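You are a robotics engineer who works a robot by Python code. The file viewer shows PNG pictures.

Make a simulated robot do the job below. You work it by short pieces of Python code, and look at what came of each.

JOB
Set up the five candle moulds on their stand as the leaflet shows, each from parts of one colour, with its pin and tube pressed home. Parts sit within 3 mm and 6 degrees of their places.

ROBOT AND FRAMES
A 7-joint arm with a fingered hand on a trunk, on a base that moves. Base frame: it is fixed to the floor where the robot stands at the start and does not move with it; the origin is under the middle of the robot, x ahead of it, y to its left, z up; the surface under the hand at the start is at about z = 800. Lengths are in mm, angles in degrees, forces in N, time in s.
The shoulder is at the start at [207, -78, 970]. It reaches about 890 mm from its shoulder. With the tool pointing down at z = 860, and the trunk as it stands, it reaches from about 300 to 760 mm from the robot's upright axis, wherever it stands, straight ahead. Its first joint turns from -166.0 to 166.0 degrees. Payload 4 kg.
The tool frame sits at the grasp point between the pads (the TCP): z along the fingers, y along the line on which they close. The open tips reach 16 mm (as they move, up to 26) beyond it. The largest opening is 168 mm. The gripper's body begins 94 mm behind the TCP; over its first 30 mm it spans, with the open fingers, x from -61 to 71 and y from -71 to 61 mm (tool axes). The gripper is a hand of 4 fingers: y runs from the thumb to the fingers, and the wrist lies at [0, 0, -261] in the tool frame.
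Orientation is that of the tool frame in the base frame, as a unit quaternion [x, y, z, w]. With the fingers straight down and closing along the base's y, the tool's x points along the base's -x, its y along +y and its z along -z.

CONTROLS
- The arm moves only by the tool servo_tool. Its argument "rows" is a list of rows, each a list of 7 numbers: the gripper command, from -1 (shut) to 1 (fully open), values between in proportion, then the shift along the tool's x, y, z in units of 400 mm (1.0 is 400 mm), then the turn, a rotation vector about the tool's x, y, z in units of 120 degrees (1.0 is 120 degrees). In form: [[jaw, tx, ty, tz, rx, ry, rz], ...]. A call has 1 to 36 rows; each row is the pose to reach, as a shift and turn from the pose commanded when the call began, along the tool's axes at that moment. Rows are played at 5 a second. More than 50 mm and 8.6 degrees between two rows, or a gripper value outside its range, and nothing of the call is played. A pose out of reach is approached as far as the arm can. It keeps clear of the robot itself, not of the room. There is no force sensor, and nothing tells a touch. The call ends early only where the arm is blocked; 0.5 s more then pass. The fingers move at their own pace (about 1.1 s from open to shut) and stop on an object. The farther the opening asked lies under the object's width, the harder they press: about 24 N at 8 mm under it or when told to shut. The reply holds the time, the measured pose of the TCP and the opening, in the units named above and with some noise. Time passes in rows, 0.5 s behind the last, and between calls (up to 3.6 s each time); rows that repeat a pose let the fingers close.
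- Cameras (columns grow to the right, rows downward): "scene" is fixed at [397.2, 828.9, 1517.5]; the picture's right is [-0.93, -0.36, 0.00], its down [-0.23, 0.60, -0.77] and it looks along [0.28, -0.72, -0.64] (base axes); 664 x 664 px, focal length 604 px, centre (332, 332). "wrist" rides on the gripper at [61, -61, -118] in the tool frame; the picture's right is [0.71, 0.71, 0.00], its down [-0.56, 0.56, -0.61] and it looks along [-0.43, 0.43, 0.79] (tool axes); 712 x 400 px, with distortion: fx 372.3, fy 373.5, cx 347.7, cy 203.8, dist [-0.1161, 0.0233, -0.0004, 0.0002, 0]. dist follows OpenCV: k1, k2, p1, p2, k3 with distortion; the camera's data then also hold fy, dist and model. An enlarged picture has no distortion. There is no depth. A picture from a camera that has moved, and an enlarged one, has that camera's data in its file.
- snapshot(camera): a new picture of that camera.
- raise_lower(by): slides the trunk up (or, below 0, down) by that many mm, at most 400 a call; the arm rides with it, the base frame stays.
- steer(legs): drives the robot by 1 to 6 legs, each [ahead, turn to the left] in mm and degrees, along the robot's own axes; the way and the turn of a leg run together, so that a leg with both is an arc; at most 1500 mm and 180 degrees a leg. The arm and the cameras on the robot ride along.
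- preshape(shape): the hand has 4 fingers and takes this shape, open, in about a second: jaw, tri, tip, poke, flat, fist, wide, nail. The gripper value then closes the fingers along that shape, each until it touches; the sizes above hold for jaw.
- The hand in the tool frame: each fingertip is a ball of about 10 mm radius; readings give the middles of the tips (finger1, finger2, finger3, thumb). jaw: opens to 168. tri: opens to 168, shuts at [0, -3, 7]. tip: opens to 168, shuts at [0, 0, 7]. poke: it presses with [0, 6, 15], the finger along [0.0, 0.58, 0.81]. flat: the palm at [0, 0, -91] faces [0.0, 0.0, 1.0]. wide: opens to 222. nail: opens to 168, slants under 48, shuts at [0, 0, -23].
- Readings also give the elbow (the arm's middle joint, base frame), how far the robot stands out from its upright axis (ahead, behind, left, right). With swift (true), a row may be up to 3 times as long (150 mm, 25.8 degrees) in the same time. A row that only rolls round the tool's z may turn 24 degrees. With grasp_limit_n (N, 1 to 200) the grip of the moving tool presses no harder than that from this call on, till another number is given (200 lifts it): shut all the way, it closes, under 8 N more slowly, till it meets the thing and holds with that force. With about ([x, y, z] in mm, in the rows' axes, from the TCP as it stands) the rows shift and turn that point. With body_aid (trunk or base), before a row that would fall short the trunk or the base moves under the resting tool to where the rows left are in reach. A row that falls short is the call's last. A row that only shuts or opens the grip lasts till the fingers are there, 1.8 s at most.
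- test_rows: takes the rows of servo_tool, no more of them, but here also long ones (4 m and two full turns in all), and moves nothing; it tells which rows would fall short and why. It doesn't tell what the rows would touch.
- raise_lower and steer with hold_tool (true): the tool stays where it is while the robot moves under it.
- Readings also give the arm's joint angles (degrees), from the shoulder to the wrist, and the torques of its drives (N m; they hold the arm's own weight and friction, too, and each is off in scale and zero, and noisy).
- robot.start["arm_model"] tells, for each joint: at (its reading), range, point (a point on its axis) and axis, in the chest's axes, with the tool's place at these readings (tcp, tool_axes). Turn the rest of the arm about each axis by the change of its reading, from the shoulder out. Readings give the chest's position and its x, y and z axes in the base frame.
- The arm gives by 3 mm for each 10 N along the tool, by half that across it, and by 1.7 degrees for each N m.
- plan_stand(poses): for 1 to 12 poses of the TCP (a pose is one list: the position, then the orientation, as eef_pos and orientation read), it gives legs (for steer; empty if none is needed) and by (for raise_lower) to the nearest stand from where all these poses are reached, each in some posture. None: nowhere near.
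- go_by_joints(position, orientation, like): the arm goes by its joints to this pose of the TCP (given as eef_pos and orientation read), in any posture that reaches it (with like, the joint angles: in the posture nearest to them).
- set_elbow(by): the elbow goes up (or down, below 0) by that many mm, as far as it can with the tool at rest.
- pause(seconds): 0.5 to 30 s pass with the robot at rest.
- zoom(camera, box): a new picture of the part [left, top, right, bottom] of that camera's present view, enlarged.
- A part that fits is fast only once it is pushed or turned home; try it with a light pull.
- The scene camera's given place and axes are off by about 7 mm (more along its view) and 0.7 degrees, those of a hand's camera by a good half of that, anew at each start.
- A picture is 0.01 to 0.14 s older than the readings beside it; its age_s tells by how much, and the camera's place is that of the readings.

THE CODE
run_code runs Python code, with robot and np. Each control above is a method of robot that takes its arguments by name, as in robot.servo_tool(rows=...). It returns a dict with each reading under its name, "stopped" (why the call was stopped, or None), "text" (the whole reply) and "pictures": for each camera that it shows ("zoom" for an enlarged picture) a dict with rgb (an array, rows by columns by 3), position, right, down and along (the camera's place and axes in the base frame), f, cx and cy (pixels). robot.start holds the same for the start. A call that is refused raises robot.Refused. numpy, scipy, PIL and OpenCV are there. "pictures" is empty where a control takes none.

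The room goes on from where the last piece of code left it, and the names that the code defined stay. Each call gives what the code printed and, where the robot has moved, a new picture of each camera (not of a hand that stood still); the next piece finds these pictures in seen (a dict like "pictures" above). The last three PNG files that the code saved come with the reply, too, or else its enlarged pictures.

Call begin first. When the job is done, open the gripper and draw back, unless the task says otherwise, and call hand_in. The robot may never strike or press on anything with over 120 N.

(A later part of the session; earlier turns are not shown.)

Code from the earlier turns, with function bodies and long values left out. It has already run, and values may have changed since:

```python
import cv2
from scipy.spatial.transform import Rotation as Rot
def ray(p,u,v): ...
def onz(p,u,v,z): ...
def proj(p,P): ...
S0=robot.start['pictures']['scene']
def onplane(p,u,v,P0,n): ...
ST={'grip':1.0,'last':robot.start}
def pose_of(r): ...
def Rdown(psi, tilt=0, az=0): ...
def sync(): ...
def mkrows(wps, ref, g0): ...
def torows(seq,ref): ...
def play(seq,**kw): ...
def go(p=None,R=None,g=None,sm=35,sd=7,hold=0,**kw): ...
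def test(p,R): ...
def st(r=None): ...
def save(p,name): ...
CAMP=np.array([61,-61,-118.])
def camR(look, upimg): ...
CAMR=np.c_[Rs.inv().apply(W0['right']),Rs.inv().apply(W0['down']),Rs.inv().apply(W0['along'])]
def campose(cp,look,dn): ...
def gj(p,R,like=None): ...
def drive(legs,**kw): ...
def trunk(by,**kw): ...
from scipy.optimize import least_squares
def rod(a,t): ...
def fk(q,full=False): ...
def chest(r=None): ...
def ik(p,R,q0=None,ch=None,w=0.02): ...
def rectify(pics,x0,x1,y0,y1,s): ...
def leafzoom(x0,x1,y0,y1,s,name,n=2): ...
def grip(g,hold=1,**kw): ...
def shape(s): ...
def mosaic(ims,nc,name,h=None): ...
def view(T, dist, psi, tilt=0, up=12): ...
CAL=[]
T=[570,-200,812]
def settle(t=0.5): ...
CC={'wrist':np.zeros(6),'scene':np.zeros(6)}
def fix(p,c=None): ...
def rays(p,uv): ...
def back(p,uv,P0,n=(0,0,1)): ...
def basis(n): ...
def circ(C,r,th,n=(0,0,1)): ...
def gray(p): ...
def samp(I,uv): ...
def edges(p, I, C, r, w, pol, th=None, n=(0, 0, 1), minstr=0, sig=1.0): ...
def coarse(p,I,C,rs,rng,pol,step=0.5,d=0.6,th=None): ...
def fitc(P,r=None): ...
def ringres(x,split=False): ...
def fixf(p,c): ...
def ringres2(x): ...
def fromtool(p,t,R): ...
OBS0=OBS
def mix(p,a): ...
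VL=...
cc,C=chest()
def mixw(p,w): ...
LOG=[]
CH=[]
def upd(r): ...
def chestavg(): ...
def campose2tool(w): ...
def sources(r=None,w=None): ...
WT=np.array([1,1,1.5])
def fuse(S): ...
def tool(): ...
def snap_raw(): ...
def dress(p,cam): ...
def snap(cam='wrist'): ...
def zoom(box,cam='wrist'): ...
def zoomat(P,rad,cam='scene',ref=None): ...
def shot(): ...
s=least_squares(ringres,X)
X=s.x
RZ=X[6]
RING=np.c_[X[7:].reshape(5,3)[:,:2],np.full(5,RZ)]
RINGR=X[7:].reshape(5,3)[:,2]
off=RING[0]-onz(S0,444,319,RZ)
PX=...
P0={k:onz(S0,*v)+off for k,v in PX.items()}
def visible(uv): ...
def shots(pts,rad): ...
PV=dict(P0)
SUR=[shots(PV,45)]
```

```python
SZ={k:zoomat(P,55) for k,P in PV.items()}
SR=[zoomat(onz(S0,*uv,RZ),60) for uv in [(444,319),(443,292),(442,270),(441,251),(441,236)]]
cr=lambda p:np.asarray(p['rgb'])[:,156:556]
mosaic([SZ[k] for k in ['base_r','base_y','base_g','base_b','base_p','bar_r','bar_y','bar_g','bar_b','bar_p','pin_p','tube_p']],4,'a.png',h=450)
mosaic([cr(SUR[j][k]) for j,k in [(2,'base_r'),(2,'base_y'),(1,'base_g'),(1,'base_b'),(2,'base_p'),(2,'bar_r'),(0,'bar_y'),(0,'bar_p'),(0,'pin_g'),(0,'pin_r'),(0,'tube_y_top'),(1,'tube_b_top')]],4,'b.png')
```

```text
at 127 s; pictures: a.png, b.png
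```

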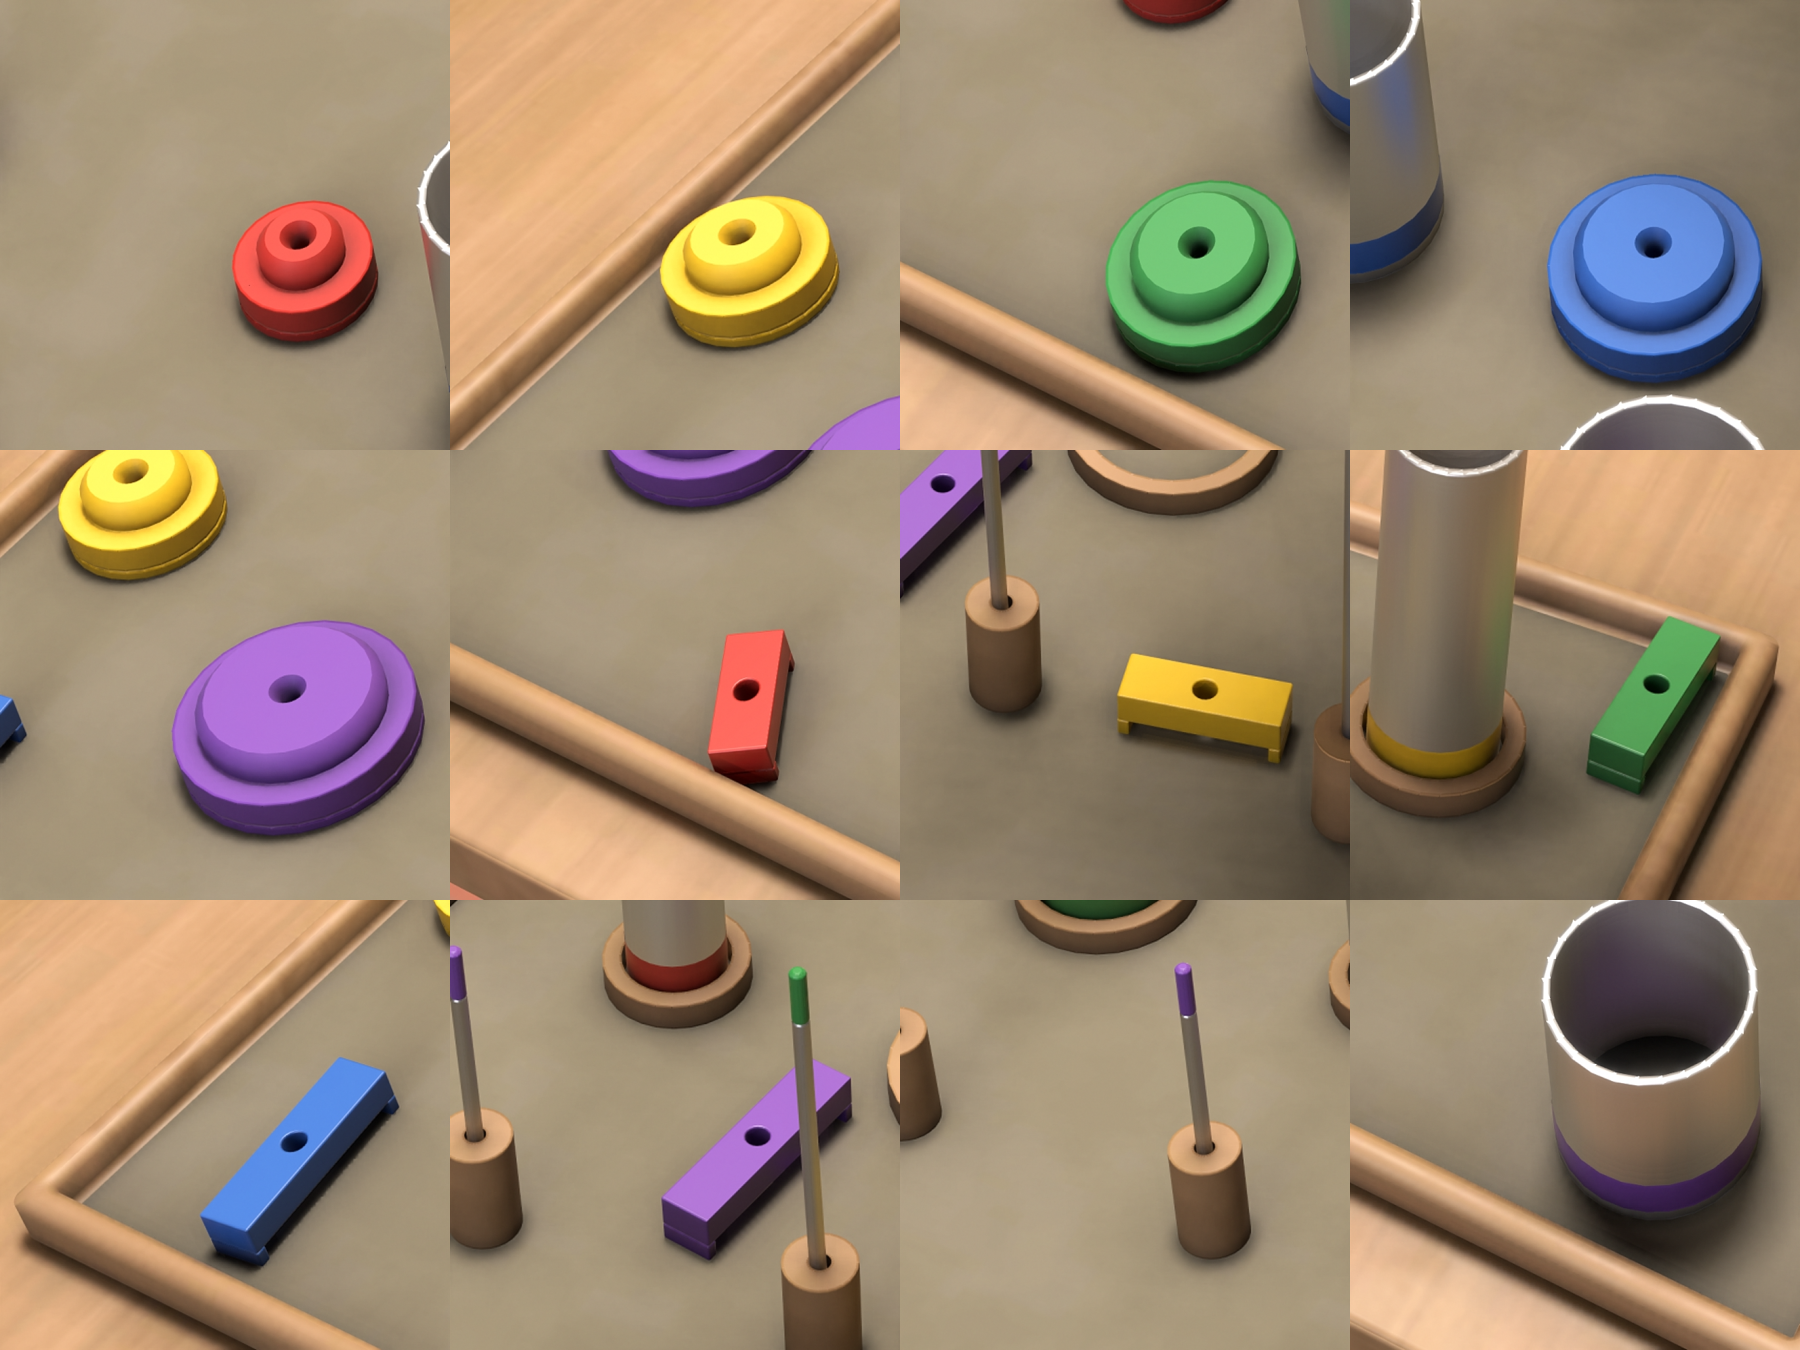

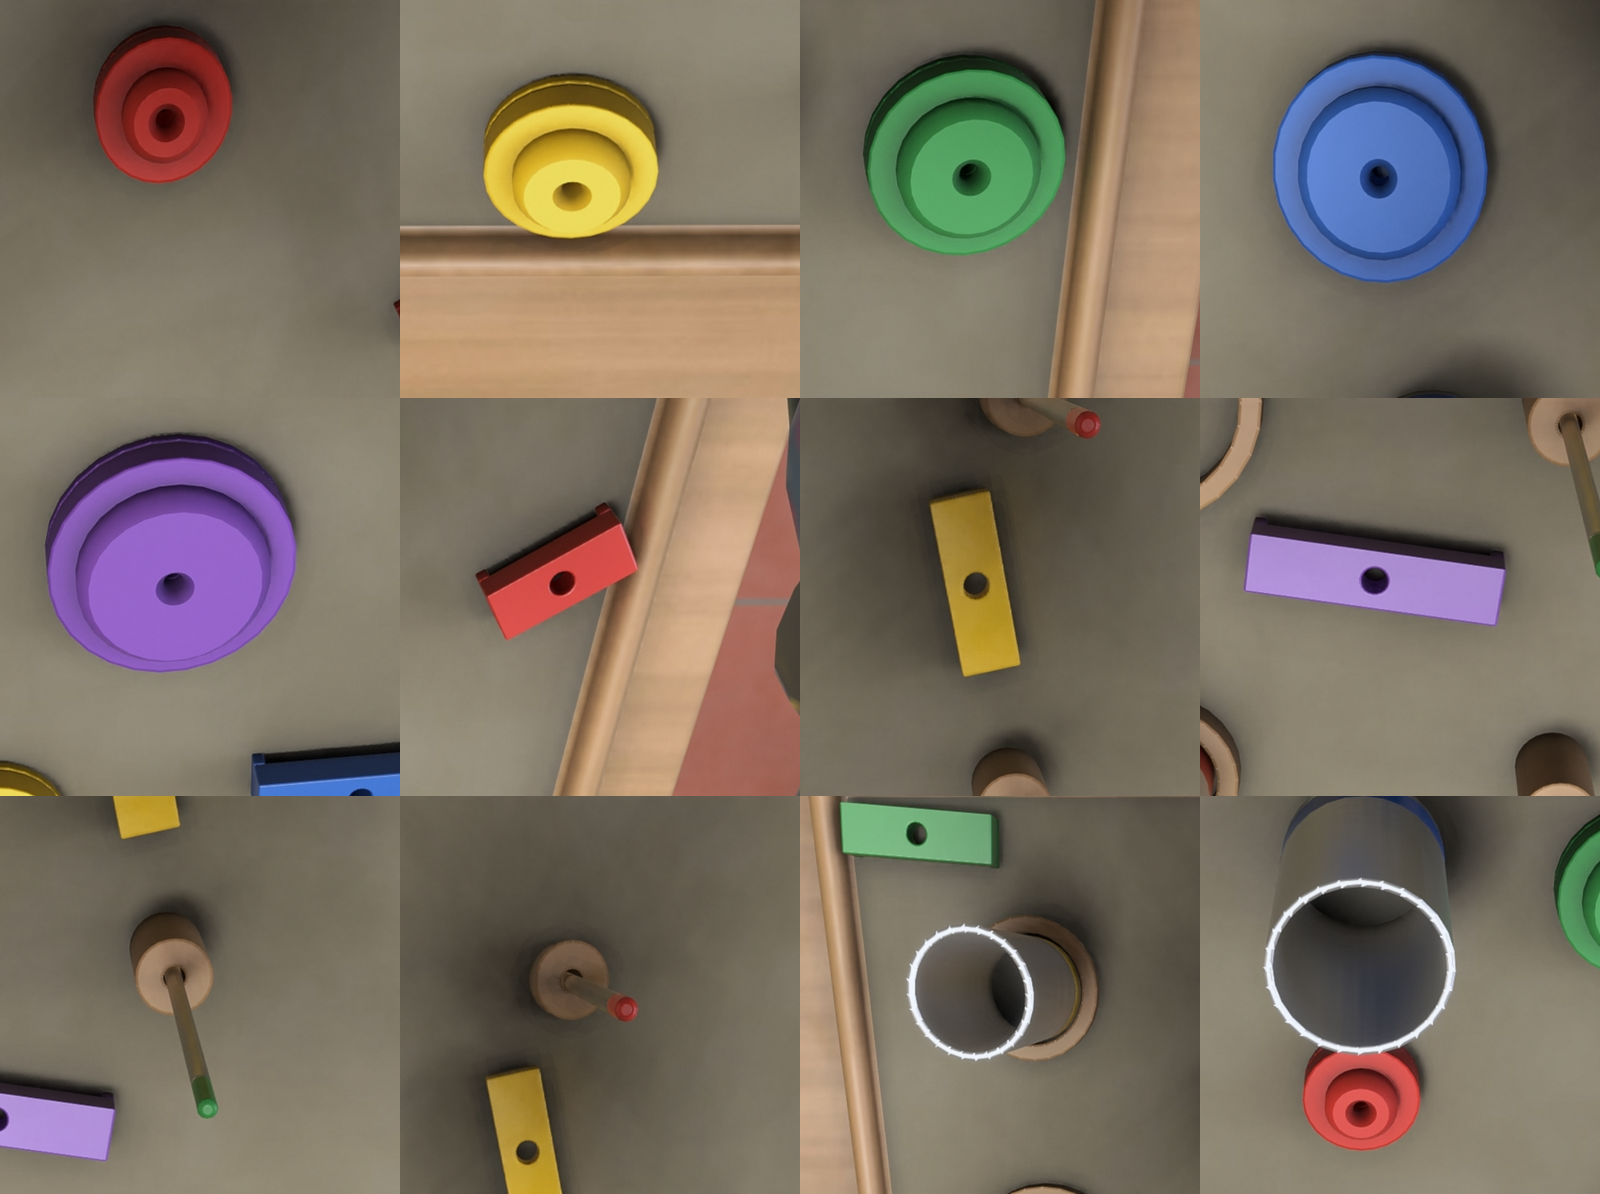

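```python
sc=664/450
seedS=dict(base_r=(297,236),base_y=(287,232),base_g=(296,242),base_b=(303,242),base_p=(288,239),bar_r=(296,240),bar_y=(305,240),bar_g=(307,234),bar_b=(294,241),bar_p=(307,236))
seedW=dict(base_r=(2,167,122),base_y=(2,172,196),base_g=(1,171,177),base_b=(1,178,178),base_p=(2,175,190),bar_r=(2,162,185),bar_y=(0,175,187),bar_p=(0,175,182))
PTS=[]
for k,(j,u,v) in seedW.items(): PTS.append((k,SUR[j][k],(u+156,v),SZ[k],np.array(seedS[k])*sc))
PTS.append(('pin_g',SUR[0]['pin_g'],(207+156,1109-796),SZ['bar_p'],np.array((797-450,972-900))*sc))
PTS.append(('bar_g',SUR[0]['tube_y_top'],(117+156,833-796),SZ['bar_g'],np.array(seedS['bar_g'])*sc))
SRO=[]
for i,p in enumerate(SR):
    C=onz(S0,*[(444,319),(443,292),(442,270),(441,251),(441,236)][i],RZ); I=gray(p)
    b=coarse(p,I,C,np.arange(RINGR[i]-1.5,RINGR[i]+1.5,0.5),5,-1); uv,s=edges(p,I,b[1],b[2],1.0,-1,minstr=3); x,e=fitc(back(p,uv,C)); print(i,b[0],x,e,len(uv)); SRO.append(uv)
def tri(L):
    A=np.zeros((3,3));b=np.zeros(3)
    for p,uv in L:
        d=rays(p,uv)[0]; M=np.eye(3)-np.outer(d,d); A+=M; b+=M@p['position']
    P=np.linalg.solve(A,b); res=[]
    for p,uv in L:
        d=rays(p,uv)[0]; v=P-p['position']; res.append(v-d*(v@d))
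    return P,np.array(res)
def sres(c):
    out=[]
    for k,w,uw,s,us in PTS: out.append(tri([(w,uw),(fix(s,c),us)])[1][1]*4)
    for i,p in enumerate(SR):
        P=back(fix(p,c),SRO[i],[0,0,RZ]); out.append((np.linalg.norm(P[:,:2]-RING[i,:2],axis=1)-RINGR[i])*0.3)
    out.append(c[:3]/12); out.append(c[3:]/1.0)
    return np.concatenate(out)
s=least_squares(sres,np.zeros(6),loss='soft_l1'); print(s.x); CC['scene']=s.x
for k,w,uw,s_,us in PTS: P,r=tri([(w,uw),(fix(s_),us)]); print(k,P,np.linalg.norm(r[0])*2)
for i,p in enumerate(SR): print(fitc(back(fix(p),SRO[i],[0,0,RZ]))[0]-np.r_[RING[i,:2],RINGR[i]])
```

```text
0 29.981158828742394 [518.03 -65.49  33.84] 0.22325198910549204 117
1 18.462439428646885 [ 538.49 -148.15   30.41] 0.1369620681340109 73
2 29.98641541552278 [ 557.88 -224.1    27.6 ] 0.1961253426718912 116
3 30.0 [ 575.79 -294.28   24.7 ] 0.20864948634567249 120
4 30.0 [ 592.09 -358.7    21.64] 0.201300741479832 120
[ 3.37  1.4  17.66  0.28 -1.02  0.23]
base_r [759.96 373.92 825.99] 0.23402329526908028
base_y [962.89 334.76 826.34] 0.07166377665595546
base_g [705.14 455.73 827.59] 0.5248868212358999
base_b [611.63 377.24 827.78] 0.3675144672659817
base_p [881.79 381.06 826.3 ] 0.1797020288261417
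bar_r [817.58 457.06 820.21] 0.03185846402998913
bar_y [600.46 253.38 819.94] 0.11124395043345417
bar_p [686.38 213.26 820.63] 0.1740516724097884
pin_g [653.67 257.91 925.45] 0.40676950231266085
bar_g [503.87 145.39 820.63] 0.16593874649920398
[ 0.02 -0.13  0.14]
[0.12 0.05 0.21]
[0.   0.05 0.13]
[ 0.07 -0.12  0.01]
[ 0.2   0.04 -0.06]
at 127 s; pictures: none, as the robot has not moved
```

```python
def refix(p): return fix(p)
SZ={k:fix(p) for k,p in SZ.items()}; SR=[fix(p) for p in SR]
def rgbf(p): return np.asarray(p['rgb'],float)
def mfit(views,C,r,ws=(1.5,0.8,0.6),pol=0,fixr=False,fixz=False,thf=None,color=True,verbose=False,minstr=1.0):
    C=np.array(C,float)
    for w in ws:
        E=[]
        for p in views:
            I=rgbf(p) if (color and pol==0) else gray(p)
            th=None if thf is None else thf(p,C)
            uv,s=edges(p,I,C,r,w,pol,th=th,minstr=minstr); E.append(uv)
        def f(x):
            z=C[2] if fixz else x[2]; rr=r if fixr else x[3]
            return np.concatenate([np.linalg.norm(back(p,uv,[0,0,z])[:,:2]-x[:2],axis=1)-rr for p,uv in zip(views,E) if len(uv)]+[[(x[2]-C[2])*1e-2,(x[3]-r)*1e-2]])
        s=least_squares(f,np.r_[C,r],loss='cauchy',f_scale=0.2)
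        C=np.r_[s.x[:2],C[2] if fixz else s.x[2]]; r=r if fixr else s.x[3]
    if verbose:
        for p,uv in zip(views,E):
            if len(uv)>5: x,e=fitc(back(p,uv,C),r); print('   ',p['cam'],x[:2]-C[:2],round(e,2),len(uv))
    return C,r,float(np.median(np.abs(s.fun)))
def draw(p,curves=(),pts=(),crop=None,col=(255,0,255)):
    im=np.ascontiguousarray(np.asarray(p['rgb'])).copy()
    for c in curves:
        uv=proj(p,c)
        for a in uv[::1]: cv2.circle(im,(int(round(a[0]*16)),int(round(a[1]*16))),8,col,-1,cv2.LINE_AA,4)
    for P in pts:
        a=proj(p,P)[0]; cv2.drawMarker(im,(int(round(a[0])),int(round(a[1]))),(0,255,255),cv2.MARKER_CROSS,9,1)
    return im
TH=np.linspace(0,2*np.pi,48,endpoint=False)
def views_of(k): return [c[k] for c in SUR if k in c]+[SZ[k]]
HOLE={k:tri([(w,uw),(fix(s_),us)])[0] for k,w,uw,s_,us in PTS}
BASE={}
for i,c in enumerate('pbgyr'):
    k='base_'+c; V=views_of(k); h=mfit(V,HOLE[k],4.6,ws=(1,0.6,0.5)); 
    R_=RINGR[i]-4.3
    fl=mfit(V,h[0]-[0,0,10],R_,ws=(1.5,1,0.6)); tp=mfit(V,h[0],R_-9,ws=(1.5,0.8,0.6))
    print(k,len(V),'hole',h,'flange',fl,'top',tp); BASE[c]=(h,fl,tp)
mosaic([draw(SZ['base_'+c],[circ(x[0],x[1],TH) for x in BASE[c]])[180:620,230:664] for c in 'pbgyr']+[draw(views_of('base_'+c)[0],[circ(x[0],x[1],TH) for x in BASE[c]])[:,156:556] for c in 'pbg'],4,'a.png')
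```

```text
base_p 5 hole (array([882.09, 380.96, 826.19]), np.float64(4.406696204004839), 0.05510948957827555) flange (array([882.07, 380.95, 818.13]), np.float64(28.799711922861036), 0.07311779978883592) top (array([882.05, 380.96, 826.18]), np.float64(19.865378149401575), 0.06384604057737953)
base_b 4 hole (array([611.65, 377.25, 827.81]), np.float64(4.396368751412784), 0.0982711593079948) flange (array([612.13, 376.67, 818.77]), np.float64(25.80754650427258), 0.046687758898173115) top (array([612.14, 376.64, 826.7 ]), np.float64(16.895204168242902), 0.05293371822349968)
base_g 4 hole (array([705.15, 455.74, 827.66]), np.float64(4.397669623594948), 0.11474876313586702) flange (array([706.08, 454.92, 818.05]), np.float64(22.80801139655652), 0.11089966181478061) top (array([705.11, 455.77, 827.65]), np.float64(13.88272106950174), 0.12913241692931088)
base_y 3 hole (array([963.05, 334.66, 826.28]), np.float64(4.408398188526048), 0.02726059282614246) flange (array([963.  , 334.63, 818.2 ]), np.float64(19.90419092295271), 0.054624561621876566) top (array([963.03, 334.63, 826.25]), np.float64(10.932190030292986), 0.049509048998199745)
base_r 6 hole (array([759.92, 373.71, 826.38]), np.float64(4.401010965528148), 0.052868432846779) flange (array([759.89, 373.76, 818.44]), np.float64(16.871849973301295), 0.09713512052051243) top (array([759.92, 373.74, 826.35]), np.float64(7.967685019938785), 0.09532333524678593)
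at 127 s; pictures: a.png
```

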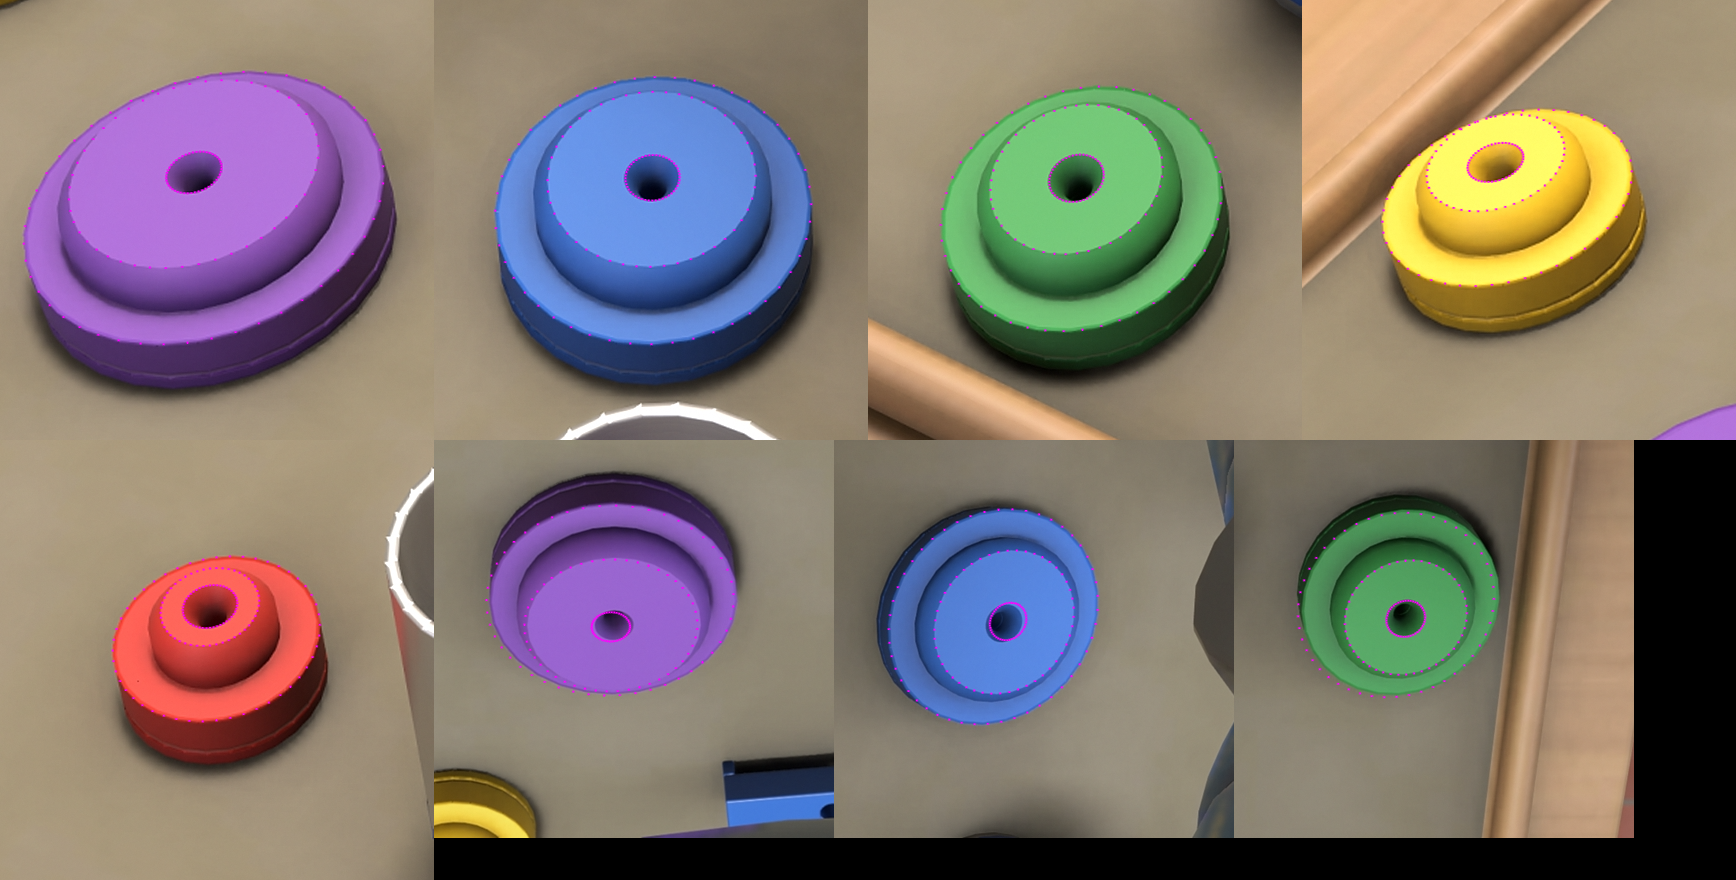

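```python
def pview(p,C,r,rng=3,pol=0,rs=None,fixr=False,th=None,step=0.5,w=0.8):
    C=np.array(C,float); I=gray(p)
    if rng>0: b=coarse(p,I,C,[r] if rs is None else rs,rng,pol,step=step,th=th); C,r=b[1],b[2]
    for ww in (w,0.6):
        uv,s=edges(p,rgbf(p) if pol==0 else I,C,r,ww,pol,minstr=1.0,th=None if th is None else th)
        x,e=fitc(back(p,uv,C),r if fixr else None); C=np.r_[x[:2],C[2]]; r=r if fixr else x[2]
    return C,r,e,len(uv)
def trifit(V,C,r,rng=3,pol=0,rs=None,verbose=True,**kw):
    L=[];rr=[]
    for p in V:
        c,r_,e,n=pview(p,C,r,rng,pol,rs,**kw); L.append((p,proj(p,c)[0])); rr.append((r_,c,e,n))
    P,res=tri(L)
    R_=[a[0]*np.linalg.norm(P-p['position'])/np.linalg.norm(a[1]-p['position']) for a,p in zip(rr,V)]
    if verbose: print('   ',P,'res',np.linalg.norm(res,axis=1),'r',np.array(R_),'e',np.array([a[2] for a in rr]))
    return P,float(np.median(R_))
COL='pbgyr'
for i,c in enumerate(COL):
    P,r=trifit(views_of('base_'+c),BASE[c][2][0],20-3*i,rng=2); BASE[c]=P
TUBE={}
uvS=dict(g=(247,317),r=(294,319),y=(403,360),b=(254,452),p=(314,538))
uvW=dict(g=(0,290,316),r=(0,278,262),y=(0,266,54),b=(1,1052-712,163),p=(4,448,208))
S1=fix(S0)
for i,c in enumerate(COL):
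    j,u,v=uvW[c]; P,res=tri([(S1,uvS[c]),(SUR[j]['full'],(u,v))]); print(c,P,np.linalg.norm(res[0]))
    V=[p for p in views_of('tube_'+c+'_top')]
    TUBE[c]=trifit(V,P,24.3-3*i,rng=3,pol=-1,rs=np.arange(-1,1.1,.5)+24.3-3*i)
uvS=dict(b=(164,329),y=(209,329),p=(264,371),g=(316,375),r=(377,379))
uvW=dict(b=(2,271,225),y=(2,248,177),p=(0,375,244),g=(0,381,170),r=(0,390,60))
PIN={}
for c in COL:
    j,u,v=uvW[c]; P,res=tri([(S1,uvS[c]),(SUR[j]['full'],(u,v))]); print('pin',c,P,np.linalg.norm(res[0])); PIN[c]=P
```

```text
[882.35 380.98 825.69] res [0.75 0.07 0.51 0.75 0.29] r [19.88 19.88 19.84 19.92 19.87] e [0.04 0.04 0.04 0.06 0.03]
    [612.24 376.61 826.02] res [0.26 0.65 0.61 0.36] r [16.95 16.95 16.94 16.88] e [0.04 0.01 0.03 0.03]
    [705.87 455.17 825.83] res [0.87 0.62 0.52 0.35] r [13.96 13.89 13.92 13.89] e [0.03 0.04 0.03 0.03]
    [963.09 334.52 825.95] res [0.22 0.36 0.19] r [10.93 10.94 10.96] e [0.04 0.05 0.03]
    [760.08 373.77 825.87] res [0.44 0.7  0.07 0.53 0.7  0.28] r [7.97 7.98 8.01 7.97 7.95 7.95] e [0.02 0.02 0.01 0.01 0.04 0.03]
p [573.82 459.18 864.83] 0.5788207431601767
    [573.11 460.98 865.9 ] res [0.69 0.55 0.34] r [24.8  24.76 24.66] e [0.09 0.16 0.16]
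b [689.98 381.77 881.88] 0.898152859854649
    [691.66 381.23 880.58] res [0.2  0.63 0.32 0.51 0.35] r [21.59 21.64 21.68 21.74 21.61] e [0.08 0.13 0.11 0.13 0.12]
g [821.19 149.85 900.08] 0.8167363026206264
    [825.54 147.28 895.18] res [0.13 0.13] r [18.6  18.54] e [0.14 0.16]
y [551.55 172.65 912.34] 0.5884822601787212
    [551.34 171.98 910.78] res [0.06 0.06] r [15.6 15.5] e [0.11 0.1 ]
r [734.08 155.46 925.36] 0.4265104655002281
    [733.71 156.17 926.03] res [0.19 0.19] r [12.65 12.61] e [0.07 0.09]
pin p [741.17 249.51 894.38] 0.2983777648541321
pin b [920.61 236.07 912.63] 0.15622346831525227
pin g [653.37 257.81 923.41] 0.17548339468020627
pin y [832.04 241.49 942.71] 0.3696698598331356
pin r [562.86 266.41 954.6 ] 0.5339732772557124
at 127 s; pictures: none, as the robot has not moved
```

```python
def ortho(p,C,half,s=8,z=None):
    g=np.arange(-half,half,1/s); X,Y=np.meshgrid(g,-g)
    P=np.stack([C[0]+X,C[1]+Y,np.full(X.shape,C[2] if z is None else z)],-1)
    uv=proj(p,P.reshape(-1,3)).reshape(X.shape+(2,)).astype(np.float32)
    return cv2.remap(np.asarray(p['rgb']),uv[...,0],uv[...,1],cv2.INTER_CUBIC)
BAR={}
for c in COL:
    k='bar_'+c; V=views_of(k)
    C=HOLE.get(k); 
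    if C is None: C=back(SZ[k],np.array(seedS[k])*sc,[0,0,820])[0]
    if c=='g': V=[SUR[0]['tube_y_top']]+V
    BAR[c]=trifit(V,C,3.0,rng=2)[0]
mosaic([ortho(SZ['bar_'+c],BAR[c],40,4.5) for c in COL]+[ortho(views_of('bar_'+c)[0] if c!='g' else SUR[0]['tube_y_top'],BAR[c],40,4.5) for c in COL],5,'a.png')
Sn=snap('scene')
im=ortho(Sn,[750,30,804],560,1.2); 
for x in range(200,1300,100):
    u=int((x-750+560)*1.2); cv2.line(im,(u,0),(u,im.shape[0]),(255,255,255),1); cv2.putText(im,str(x),(u+2,14),0,0.5,(0,0,0),1)
for y in range(-500,600,100):
    v=int((560-(y-30))*1.2); cv2.line(im,(0,v),(im.shape[1],v),(255,255,255),1); cv2.putText(im,str(y),(2,v-2),0,0.5,(0,0,0),1)
save(im,'b.png')
```

```text
[686.4  212.47 819.98] res [0.69 1.3  0.85 0.24] r [3.17 2.76 3.18 3.11] e [0.03 0.11 0.04 0.02]
    [953.62 429.63 819.66] res [0.24 0.47 0.28] r [3.02 3.03 3.08] e [0.04 0.03 0.03]
    [504.01 145.11 820.34] res [0.02 0.02] r [3.18 3.09] e [0.02 0.02]
    [600.61 253.3  819.49] res [0.34 0.64 0.58 0.35] r [3.07 3.07 3.12 3.09] e [0.04 0.02 0.02 0.02]
    [817.81 457.1  819.58] res [0.86 0.11 0.59 0.63 0.37] r [3.04 3.06 3.05 3.03 3.1 ] e [0.02 0.02 0.02 0.03 0.03]
at 127 s; pictures: a.png, b.png
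```

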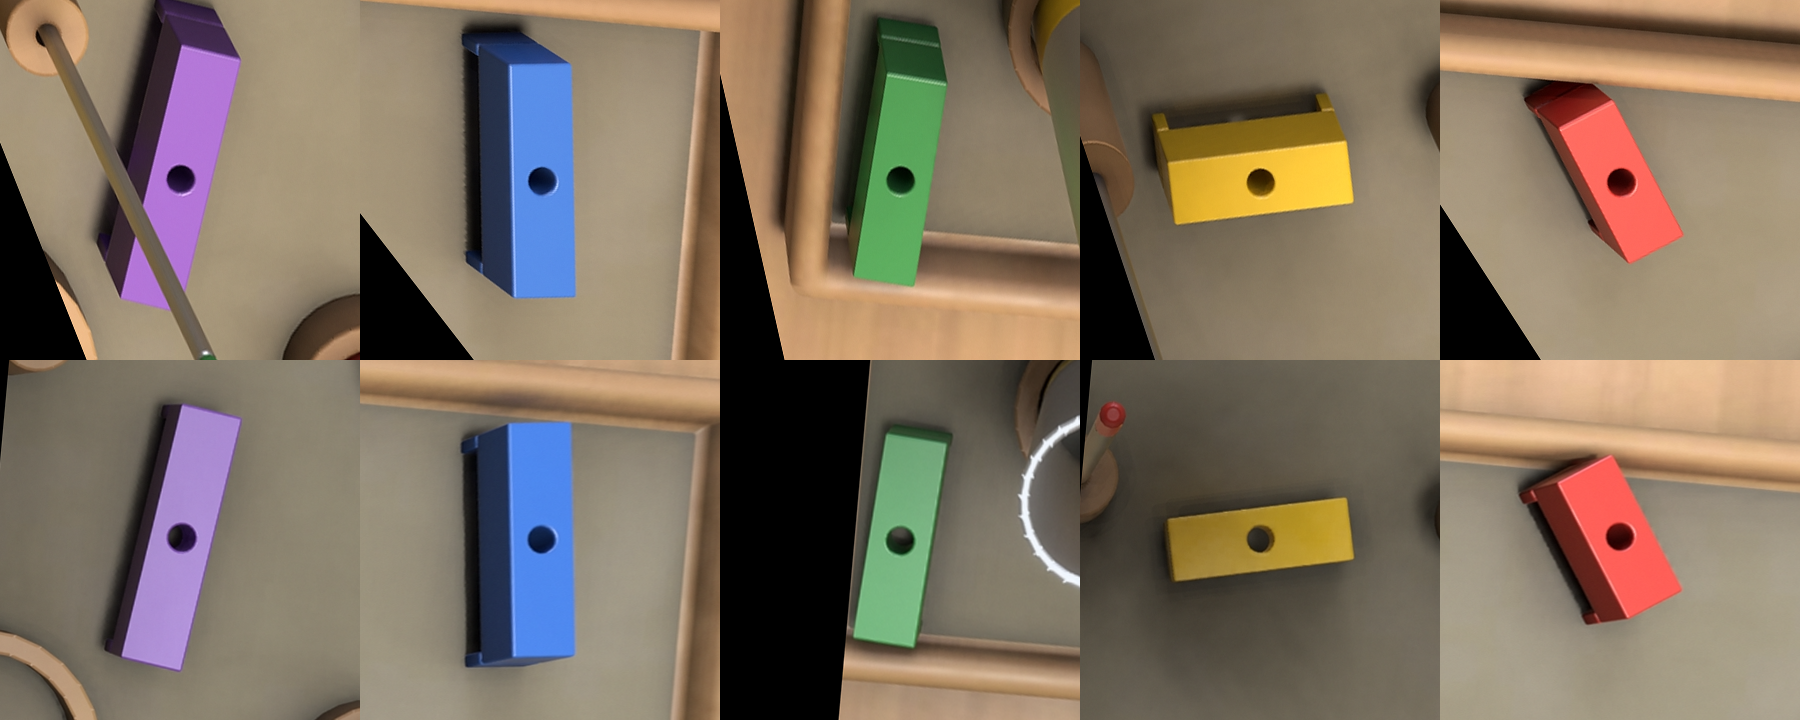

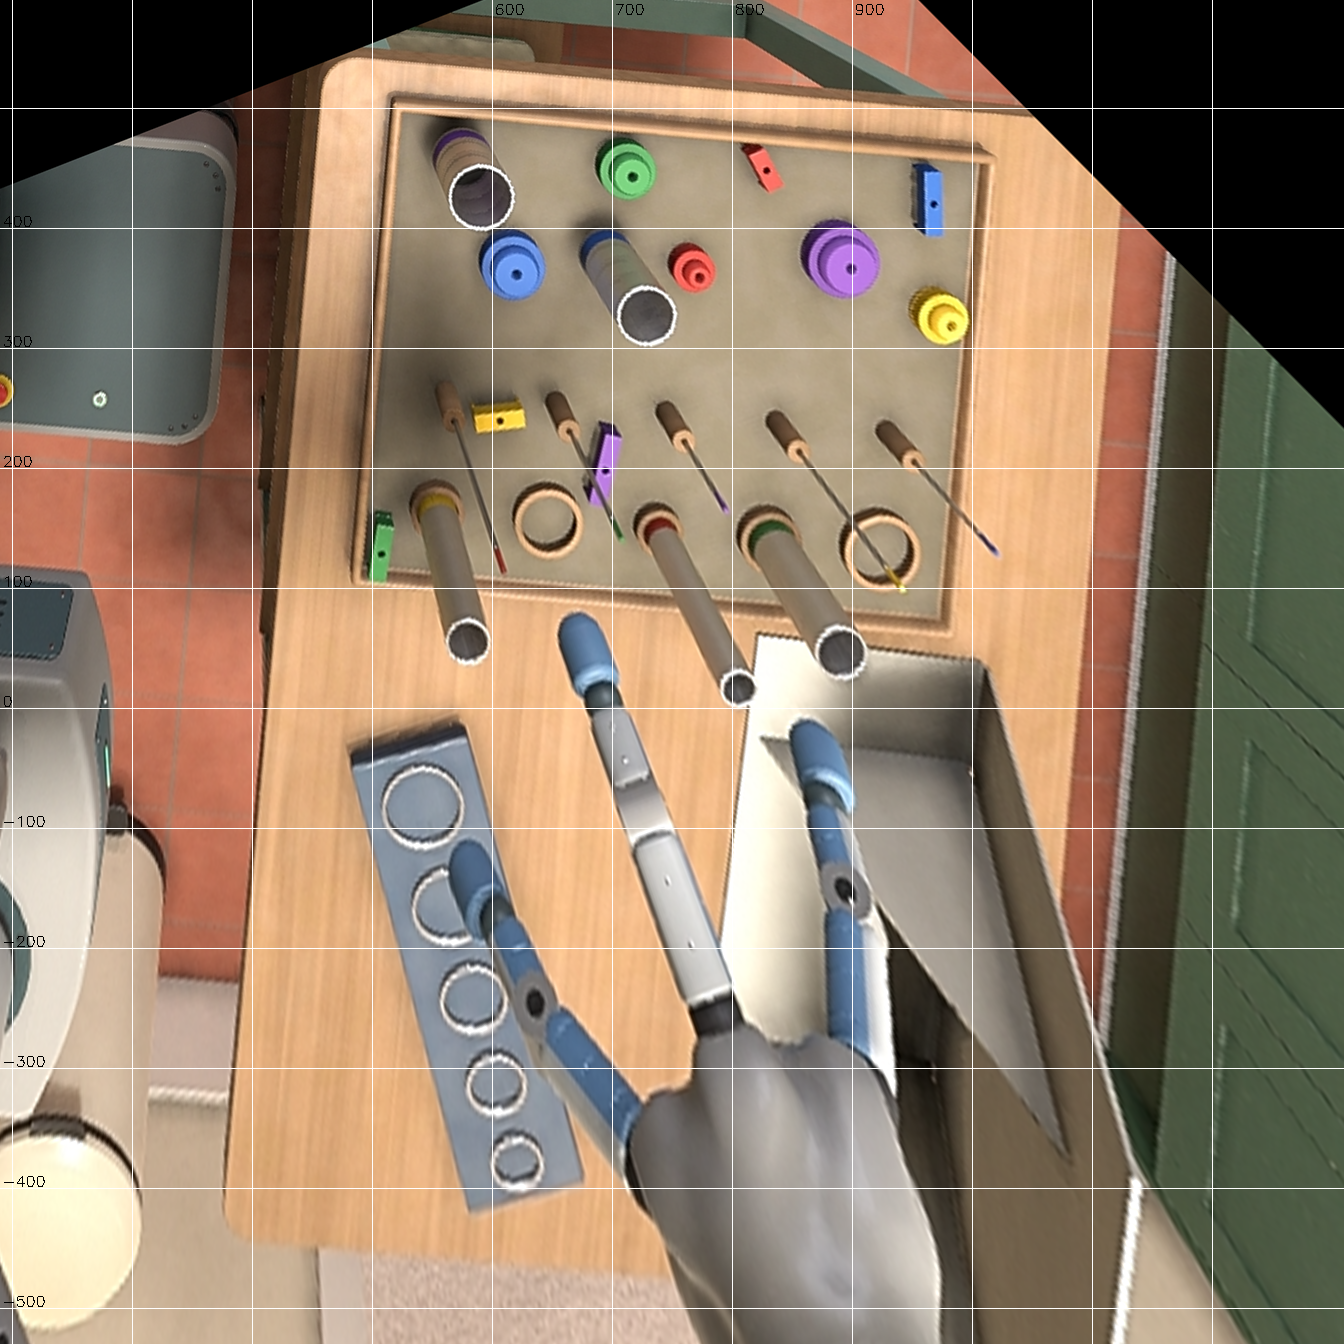

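```python
# tool y axis square to the scene camera's line of sight
P=np.array([640,230,1090.]); d=P-S1['position']; az=np.degrees(np.arctan2(d[1],d[0])); print(az)
go(P,Rdown(az));settle();st()
def toolortho(p,ax,half=135,s=2.6,c=(0,0,-60),vax=(0,0,1)):
    t,R=p['tool']; g=np.arange(-half,half,1/s); X,Y=np.meshgrid(g,g)
    L=np.array(c)+X[...,None]*np.array(ax)+Y[...,None]*np.array(vax); Pw=t+R.apply(L.reshape(-1,3))
    uv=proj(p,Pw).reshape(X.shape+(2,)).astype(np.float32); return cv2.remap(np.asarray(p['rgb']),uv[...,0],uv[...,1],cv2.INTER_CUBIC)
ims=[]
for g in (1,-0.15,-0.55,-0.85):
    r=grip(g,2); print(g,r['finger_gap'],r['fingertips']); z=zoomat(P+[0,0,60],150); im=toolortho(z,(0,1,0))
    for v in range(-120,121,20):
        u=int((v+135)*2.6); cv2.line(im,(u,0),(u,702),(255,255,255) if v else (255,0,0),1); cv2.line(im,(0,u),(702,u),(255,255,255) if v!=60 else (255,0,0),1)
    for f in r['fingertips'][1::2]: cv2.circle(im,(int((f[1]+135)*2.6),int((f[2]+60+135)*2.6)),26,(255,0,255),1)
    ims.append(im)
mosaic(ims,2,'a.png')
```

```text
-67.6068608188143
pos [ 641.1  231.  1089.8] err [ 1.1  1.  -0.2] angerr [-0.32 -0.06 -0.22] gap 167.9 q [-80.8, 69.2, 29.3, 60.4, -25.8, 90.4, 10.3] base [108.5, -11.0, -4.8] trunk [-587.0, 3.0] t 130.9
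1 167.9 [[93.6, 0.5, 7.1], [-0.6, 93.3, 6.6], [-94.0, -0.1, 6.5], [1.0, -94.1, 7.1]]
-0.15 71.3 [[44.8, 0.0, 7.1], [0.4, 45.1, 7.5], [-45.1, 1.0, 7.6], [0.3, -44.8, 6.9]]
-0.55 37.5 [[28.2, -0.4, 7.3], [0.1, 26.6, 7.6], [-27.3, -0.5, 6.2], [0.1, -28.2, 6.7]]
-0.85 14.9 [[9.9, 0.3, 3.4], [0.4, 11.1, 4.2], [-9.9, -0.4, 2.9], [0.3, -11.7, 4.4]]
at 137 s; pictures: scene, wrist, a.png
```

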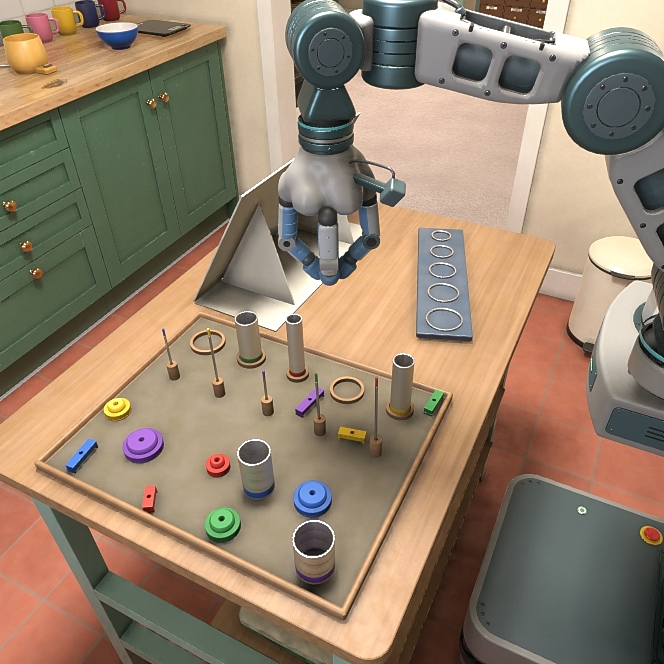

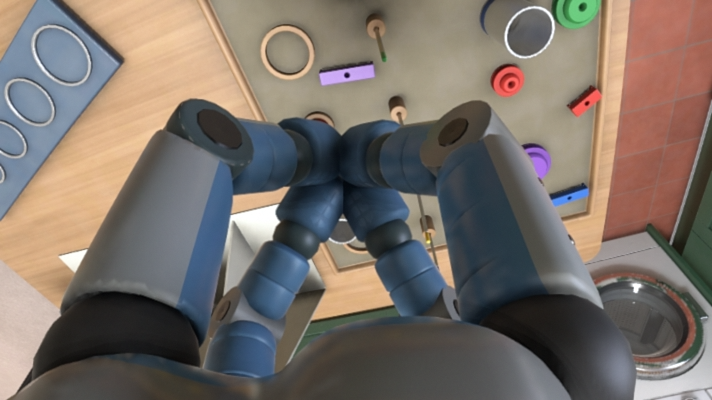

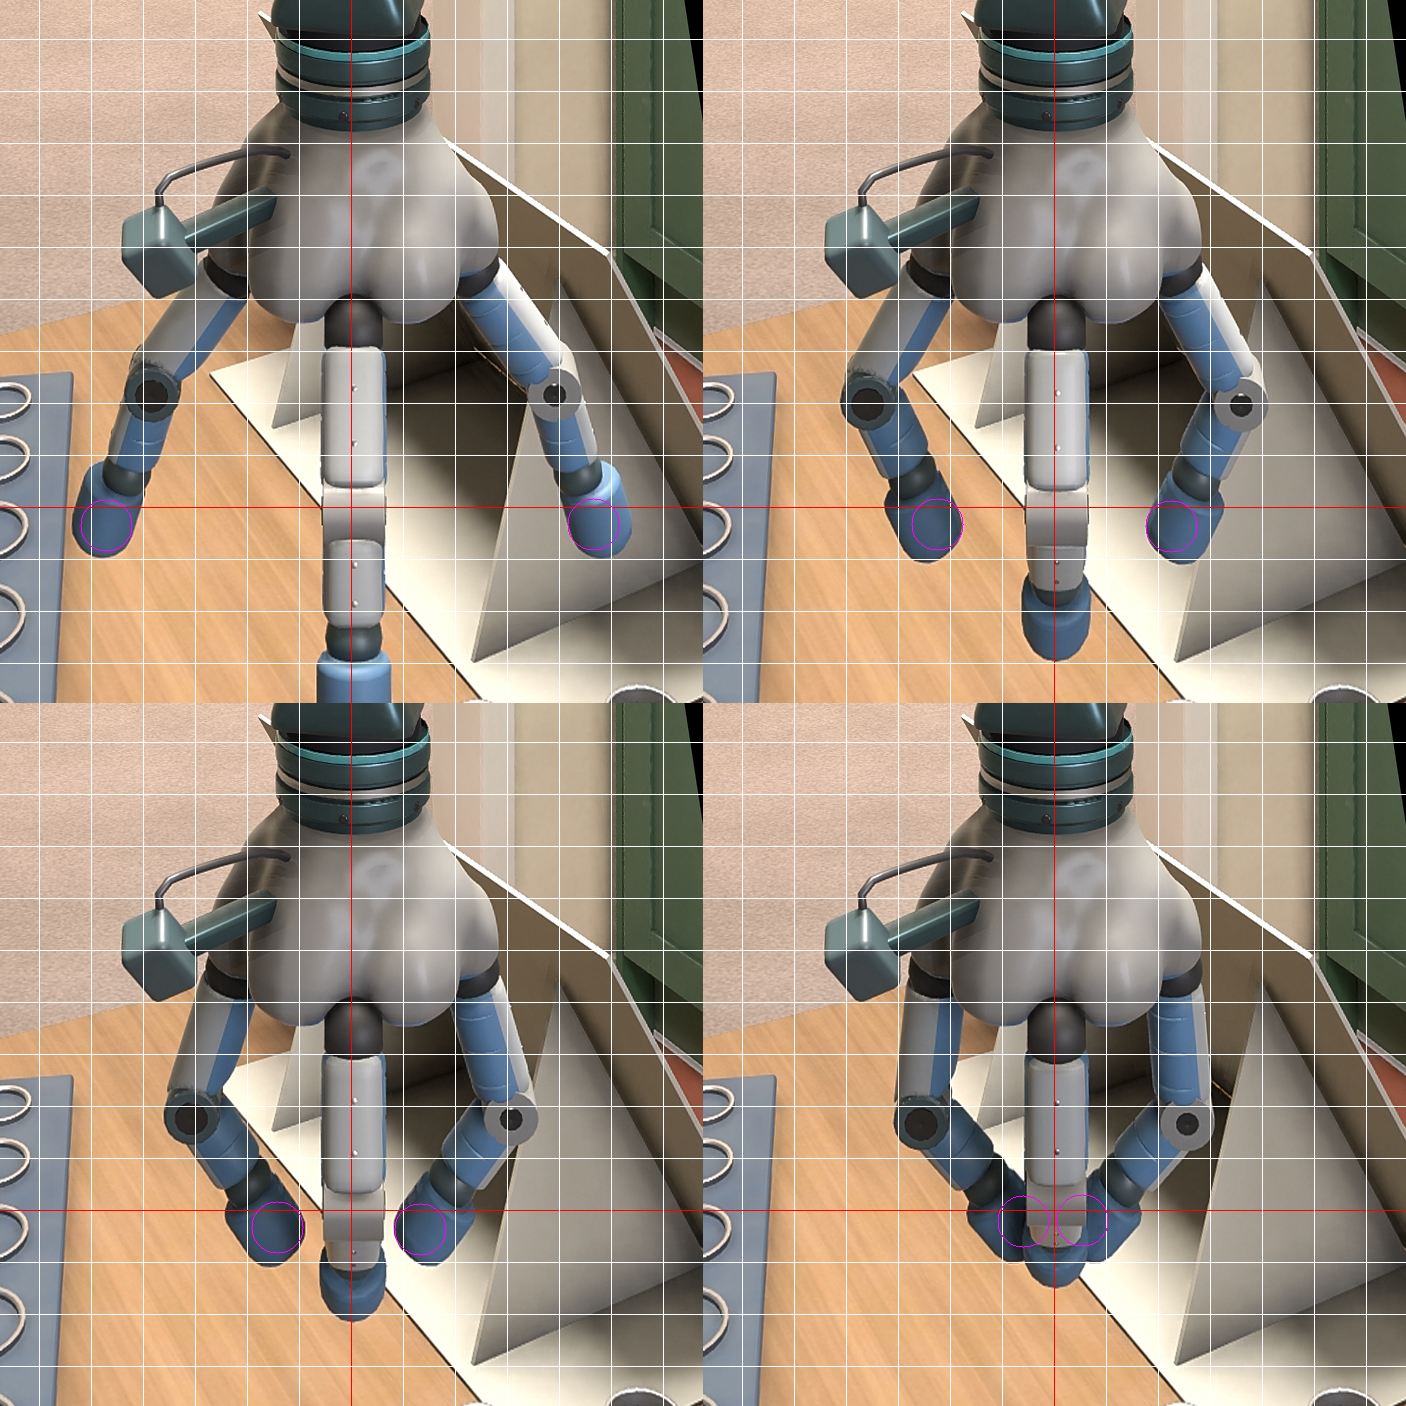

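```python
ZF=805.9
def gfor(rt): return float(np.clip((2*rt-20)/84-1,-1,1))   # grip value for tip radius
def handspheres(rt,shp='jaw'):
    S=[]
    for k,d in enumerate([(1,0),(0,1),(-1,0),(0,-1)]):
        d=np.array(d,float)
        if shp=='tip' and k%2==0: kn=(88,-58);tp=(124,-12)
        else: kn=(np.interp(rt,[8,11,27,45,94],[49,51,61,71,78]),np.interp(rt,[11,27,45,94],[-40,-42,-46,-49]));tp=(rt,7)
        b=(46,-92)
        for a,c in((b,kn),(kn,tp)):
            for t in np.linspace(0,1,6):
                rr=a[0]+(c[0]-a[0])*t; S.append([*(d*rr),a[1]+(c[1]-a[1])*t,14 if not(c is tp and t>0.9) else 12])
    for a in np.arange(0,360,30):
        S.append([35*np.cos(np.radians(a)),35*np.sin(np.radians(a)),-115,26])
    S+=[[0,0,-115,26],[0,0,-160,40],[0,0,-210,48],[0,0,-261,60],[66,-66,-126,22],[48,-48,-128,12],[62,-62,-152,10]]
    return np.array(S)
HOLD={c:np.array(v) for c,v in dict(r=(562.6,266.5),g=(652.5,258),p=(741.7,249.6),y=(831.5,241.5),b=(921,234.5)).items()}
OB={}
for i,c in enumerate(COL):
    OB['base_'+c]=[(*BASE[c][:2],29-3*i,818),(*BASE[c][:2],23-3*i,826)]
    OB['tube_'+c]=[(*TUBE[c][0][:2],24.7-3*i,ZF+60+15*i)]
    OB['pin_'+c]=[(*HOLD[c],3.5,894+15*i)]; OB['hold_'+c]=[(*HOLD[c],9.5,836)]
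BANG=dict(p=76.5,b=91,g=81,y=7,r=118); BLEN={c:58-6*i for i,c in enumerate(COL)}
def barob(P,ang,c,z):
    d=np.array([np.cos(np.radians(ang)),np.sin(np.radians(ang))]); return [(*(P[:2]+d*t),8,z) for t in np.linspace(-1,1,5)*(BLEN[c]/2-6)]
for c in COL: OB['bar_'+c]=barob(BAR[c],BANG[c],c,820)
for k,(x,y,r) in dict(y=(551.3,172,21.5),b=(644,162.5,28),r=(733.7,156,18.5),g=(825.5,147,24.5),p=(917,140,31)).items(): OB['wring_'+k]=[(x,y,r,814)]
rim=[(519,506),(1012,463),(978,72),(485,115)]; rim=np.array(rim,float)
OB['rim']=[(*(rim[i]+(rim[(i+1)%4]-rim[i])*t),5.5,816) for i in range(4) for t in np.linspace(0,1,100)]
lb0=np.array([1008,39.]);lb1=np.array([957,-392.]);lt=np.array([-141,17.])
OB['leaf']=[(*(lb0+(lb1-lb0)*t+lt*s),6,804+255*s) for t in np.linspace(0,1,30) for s in np.linspace(0,1,12)]+[(*(lb0+(lb1-lb0)*t+lt*s),6,804+210*(1.35-s)/0.55) for t in (0.17,0.83) for s in np.linspace(0.8,1.35,8)]
def clearance(p,R,rt,shp='jaw',skip=(),top=3):
    S=handspheres(rt,shp); Pw=np.array(p)+R.apply(S[:,:3]); out=[]
    for k,v in OB.items():
        if k in skip or not len(v): continue
        v=np.array(v); dh=np.linalg.norm(Pw[:,None,:2]-v[None,:,:2],axis=2)-v[None,:,2]; dz=Pw[:,None,2]-v[None,:,3]
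        d=np.where(dz>0,np.hypot(np.maximum(dh,0),dz),dh)-S[:,3:4]; out.append((round(float(d.min()),1),k))
    return sorted(out)[:top]
Sn=snap('scene')
save(cv2.resize(draw(fix(S0),[np.array([[x,y,z] for x,y,r,z in OB[k]]) for k in('rim','leaf')]+[circ([x,y,z],r,TH[::2]) for k,v in OB.items() if k[:3] in('hol','wri','tub') for x,y,r,z in v])[100:640,20:480],None,fx=2.4,fy=2.4,interpolation=cv2.INTER_CUBIC),'a.png')
for i,c in enumerate(COL):
    print(c,[(psi,clearance([*BASE[c][:2],824],Rdown(psi),29-3*i+15,skip=['base_'+c],top=1)[0]) for psi in range(-130,50,10)])
```

```text
p [(-130, (13.2, 'base_y')), (-120, (11.7, 'base_y')), (-110, (13.1, 'base_y')), (-100, (17.2, 'base_y')), (-90, (15.3, 'bar_b')), (-80, (9.8, 'bar_b')), (-70, (7.3, 'bar_b')), (-60, (8.5, 'bar_b')), (-50, (13.1, 'bar_b')), (-40, (13.2, 'base_y')), (-30, (11.7, 'base_y')), (-20, (13.1, 'base_y')), (-10, (17.2, 'base_y')), (0, (15.3, 'bar_b')), (10, (9.8, 'bar_b')), (20, (7.3, 'bar_b')), (30, (8.5, 'bar_b')), (40, (13.1, 'bar_b'))]
b [(-130, (4.0, 'tube_p')), (-120, (8.1, 'tube_b')), (-110, (-3.9, 'tube_b')), (-100, (-15.4, 'tube_b')), (-90, (-24.1, 'tube_b')), (-80, (-21.9, 'tube_b')), (-70, (-11.7, 'tube_b')), (-60, (-10.7, 'tube_p')), (-50, (-6.0, 'tube_p')), (-40, (4.0, 'tube_p')), (-30, (8.1, 'tube_b')), (-20, (-3.9, 'tube_b')), (-10, (-15.4, 'tube_b')), (0, (-24.1, 'tube_b')), (10, (-21.9, 'tube_b')), (20, (-11.7, 'tube_b')), (30, (-10.7, 'tube_p')), (40, (-6.0, 'tube_p'))]
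g [(-130, (-11.0, 'rim')), (-120, (-11.0, 'rim')), (-110, (-21.7, 'tube_b')), (-100, (-27.4, 'tube_b')), (-90, (-19.9, 'tube_b')), (-80, (-11.0, 'rim')), (-70, (-11.0, 'rim')), (-60, (-11.0, 'rim')), (-50, (-9.6, 'rim')), (-40, (-11.0, 'rim')), (-30, (-11.0, 'rim')), (-20, (-21.7, 'tube_b')), (-10, (-27.4, 'tube_b')), (0, (-19.9, 'tube_b')), (10, (-11.0, 'rim')), (20, (-11.0, 'rim')), (30, (-11.0, 'rim')), (40, (-9.6, 'rim'))]
y [(-130, (-8.3, 'rim')), (-120, (-10.9, 'rim')), (-110, (-11.0, 'rim')), (-100, (-11.0, 'rim')), (-90, (-11.0, 'rim')), (-80, (-11.0, 'rim')), (-70, (-10.9, 'rim')), (-60, (-8.4, 'rim')), (-50, (-4.6, 'rim')), (-40, (-8.3, 'rim')), (-30, (-10.9, 'rim')), (-20, (-11.0, 'rim')), (-10, (-11.0, 'rim')), (0, (-11.0, 'rim')), (10, (-11.0, 'rim')), (20, (-10.9, 'rim')), (30, (-8.4, 'rim')), (40, (-4.6, 'rim'))]
r [(-130, (2.6, 'tube_b')), (-120, (-7.9, 'tube_b')), (-110, (-19.0, 'tube_b')), (-100, (-29.0, 'tube_b')), (-90, (-26.9, 'tube_b')), (-80, (-16.3, 'tube_b')), (-70, (-5.3, 'tube_b')), (-60, (5.0, 'tube_b')), (-50, (11.9, 'tube_b')), (-40, (2.6, 'tube_b')), (-30, (-7.9, 'tube_b')), (-20, (-19.0, 'tube_b')), (-10, (-29.0, 'tube_b')), (0, (-26.9, 'tube_b')), (10, (-16.3, 'tube_b')), (20, (-5.3, 'tube_b')), (30, (5.0, 'tube_b')), (40, (11.9, 'tube_b'))]
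at 137 s; pictures: a.png
```

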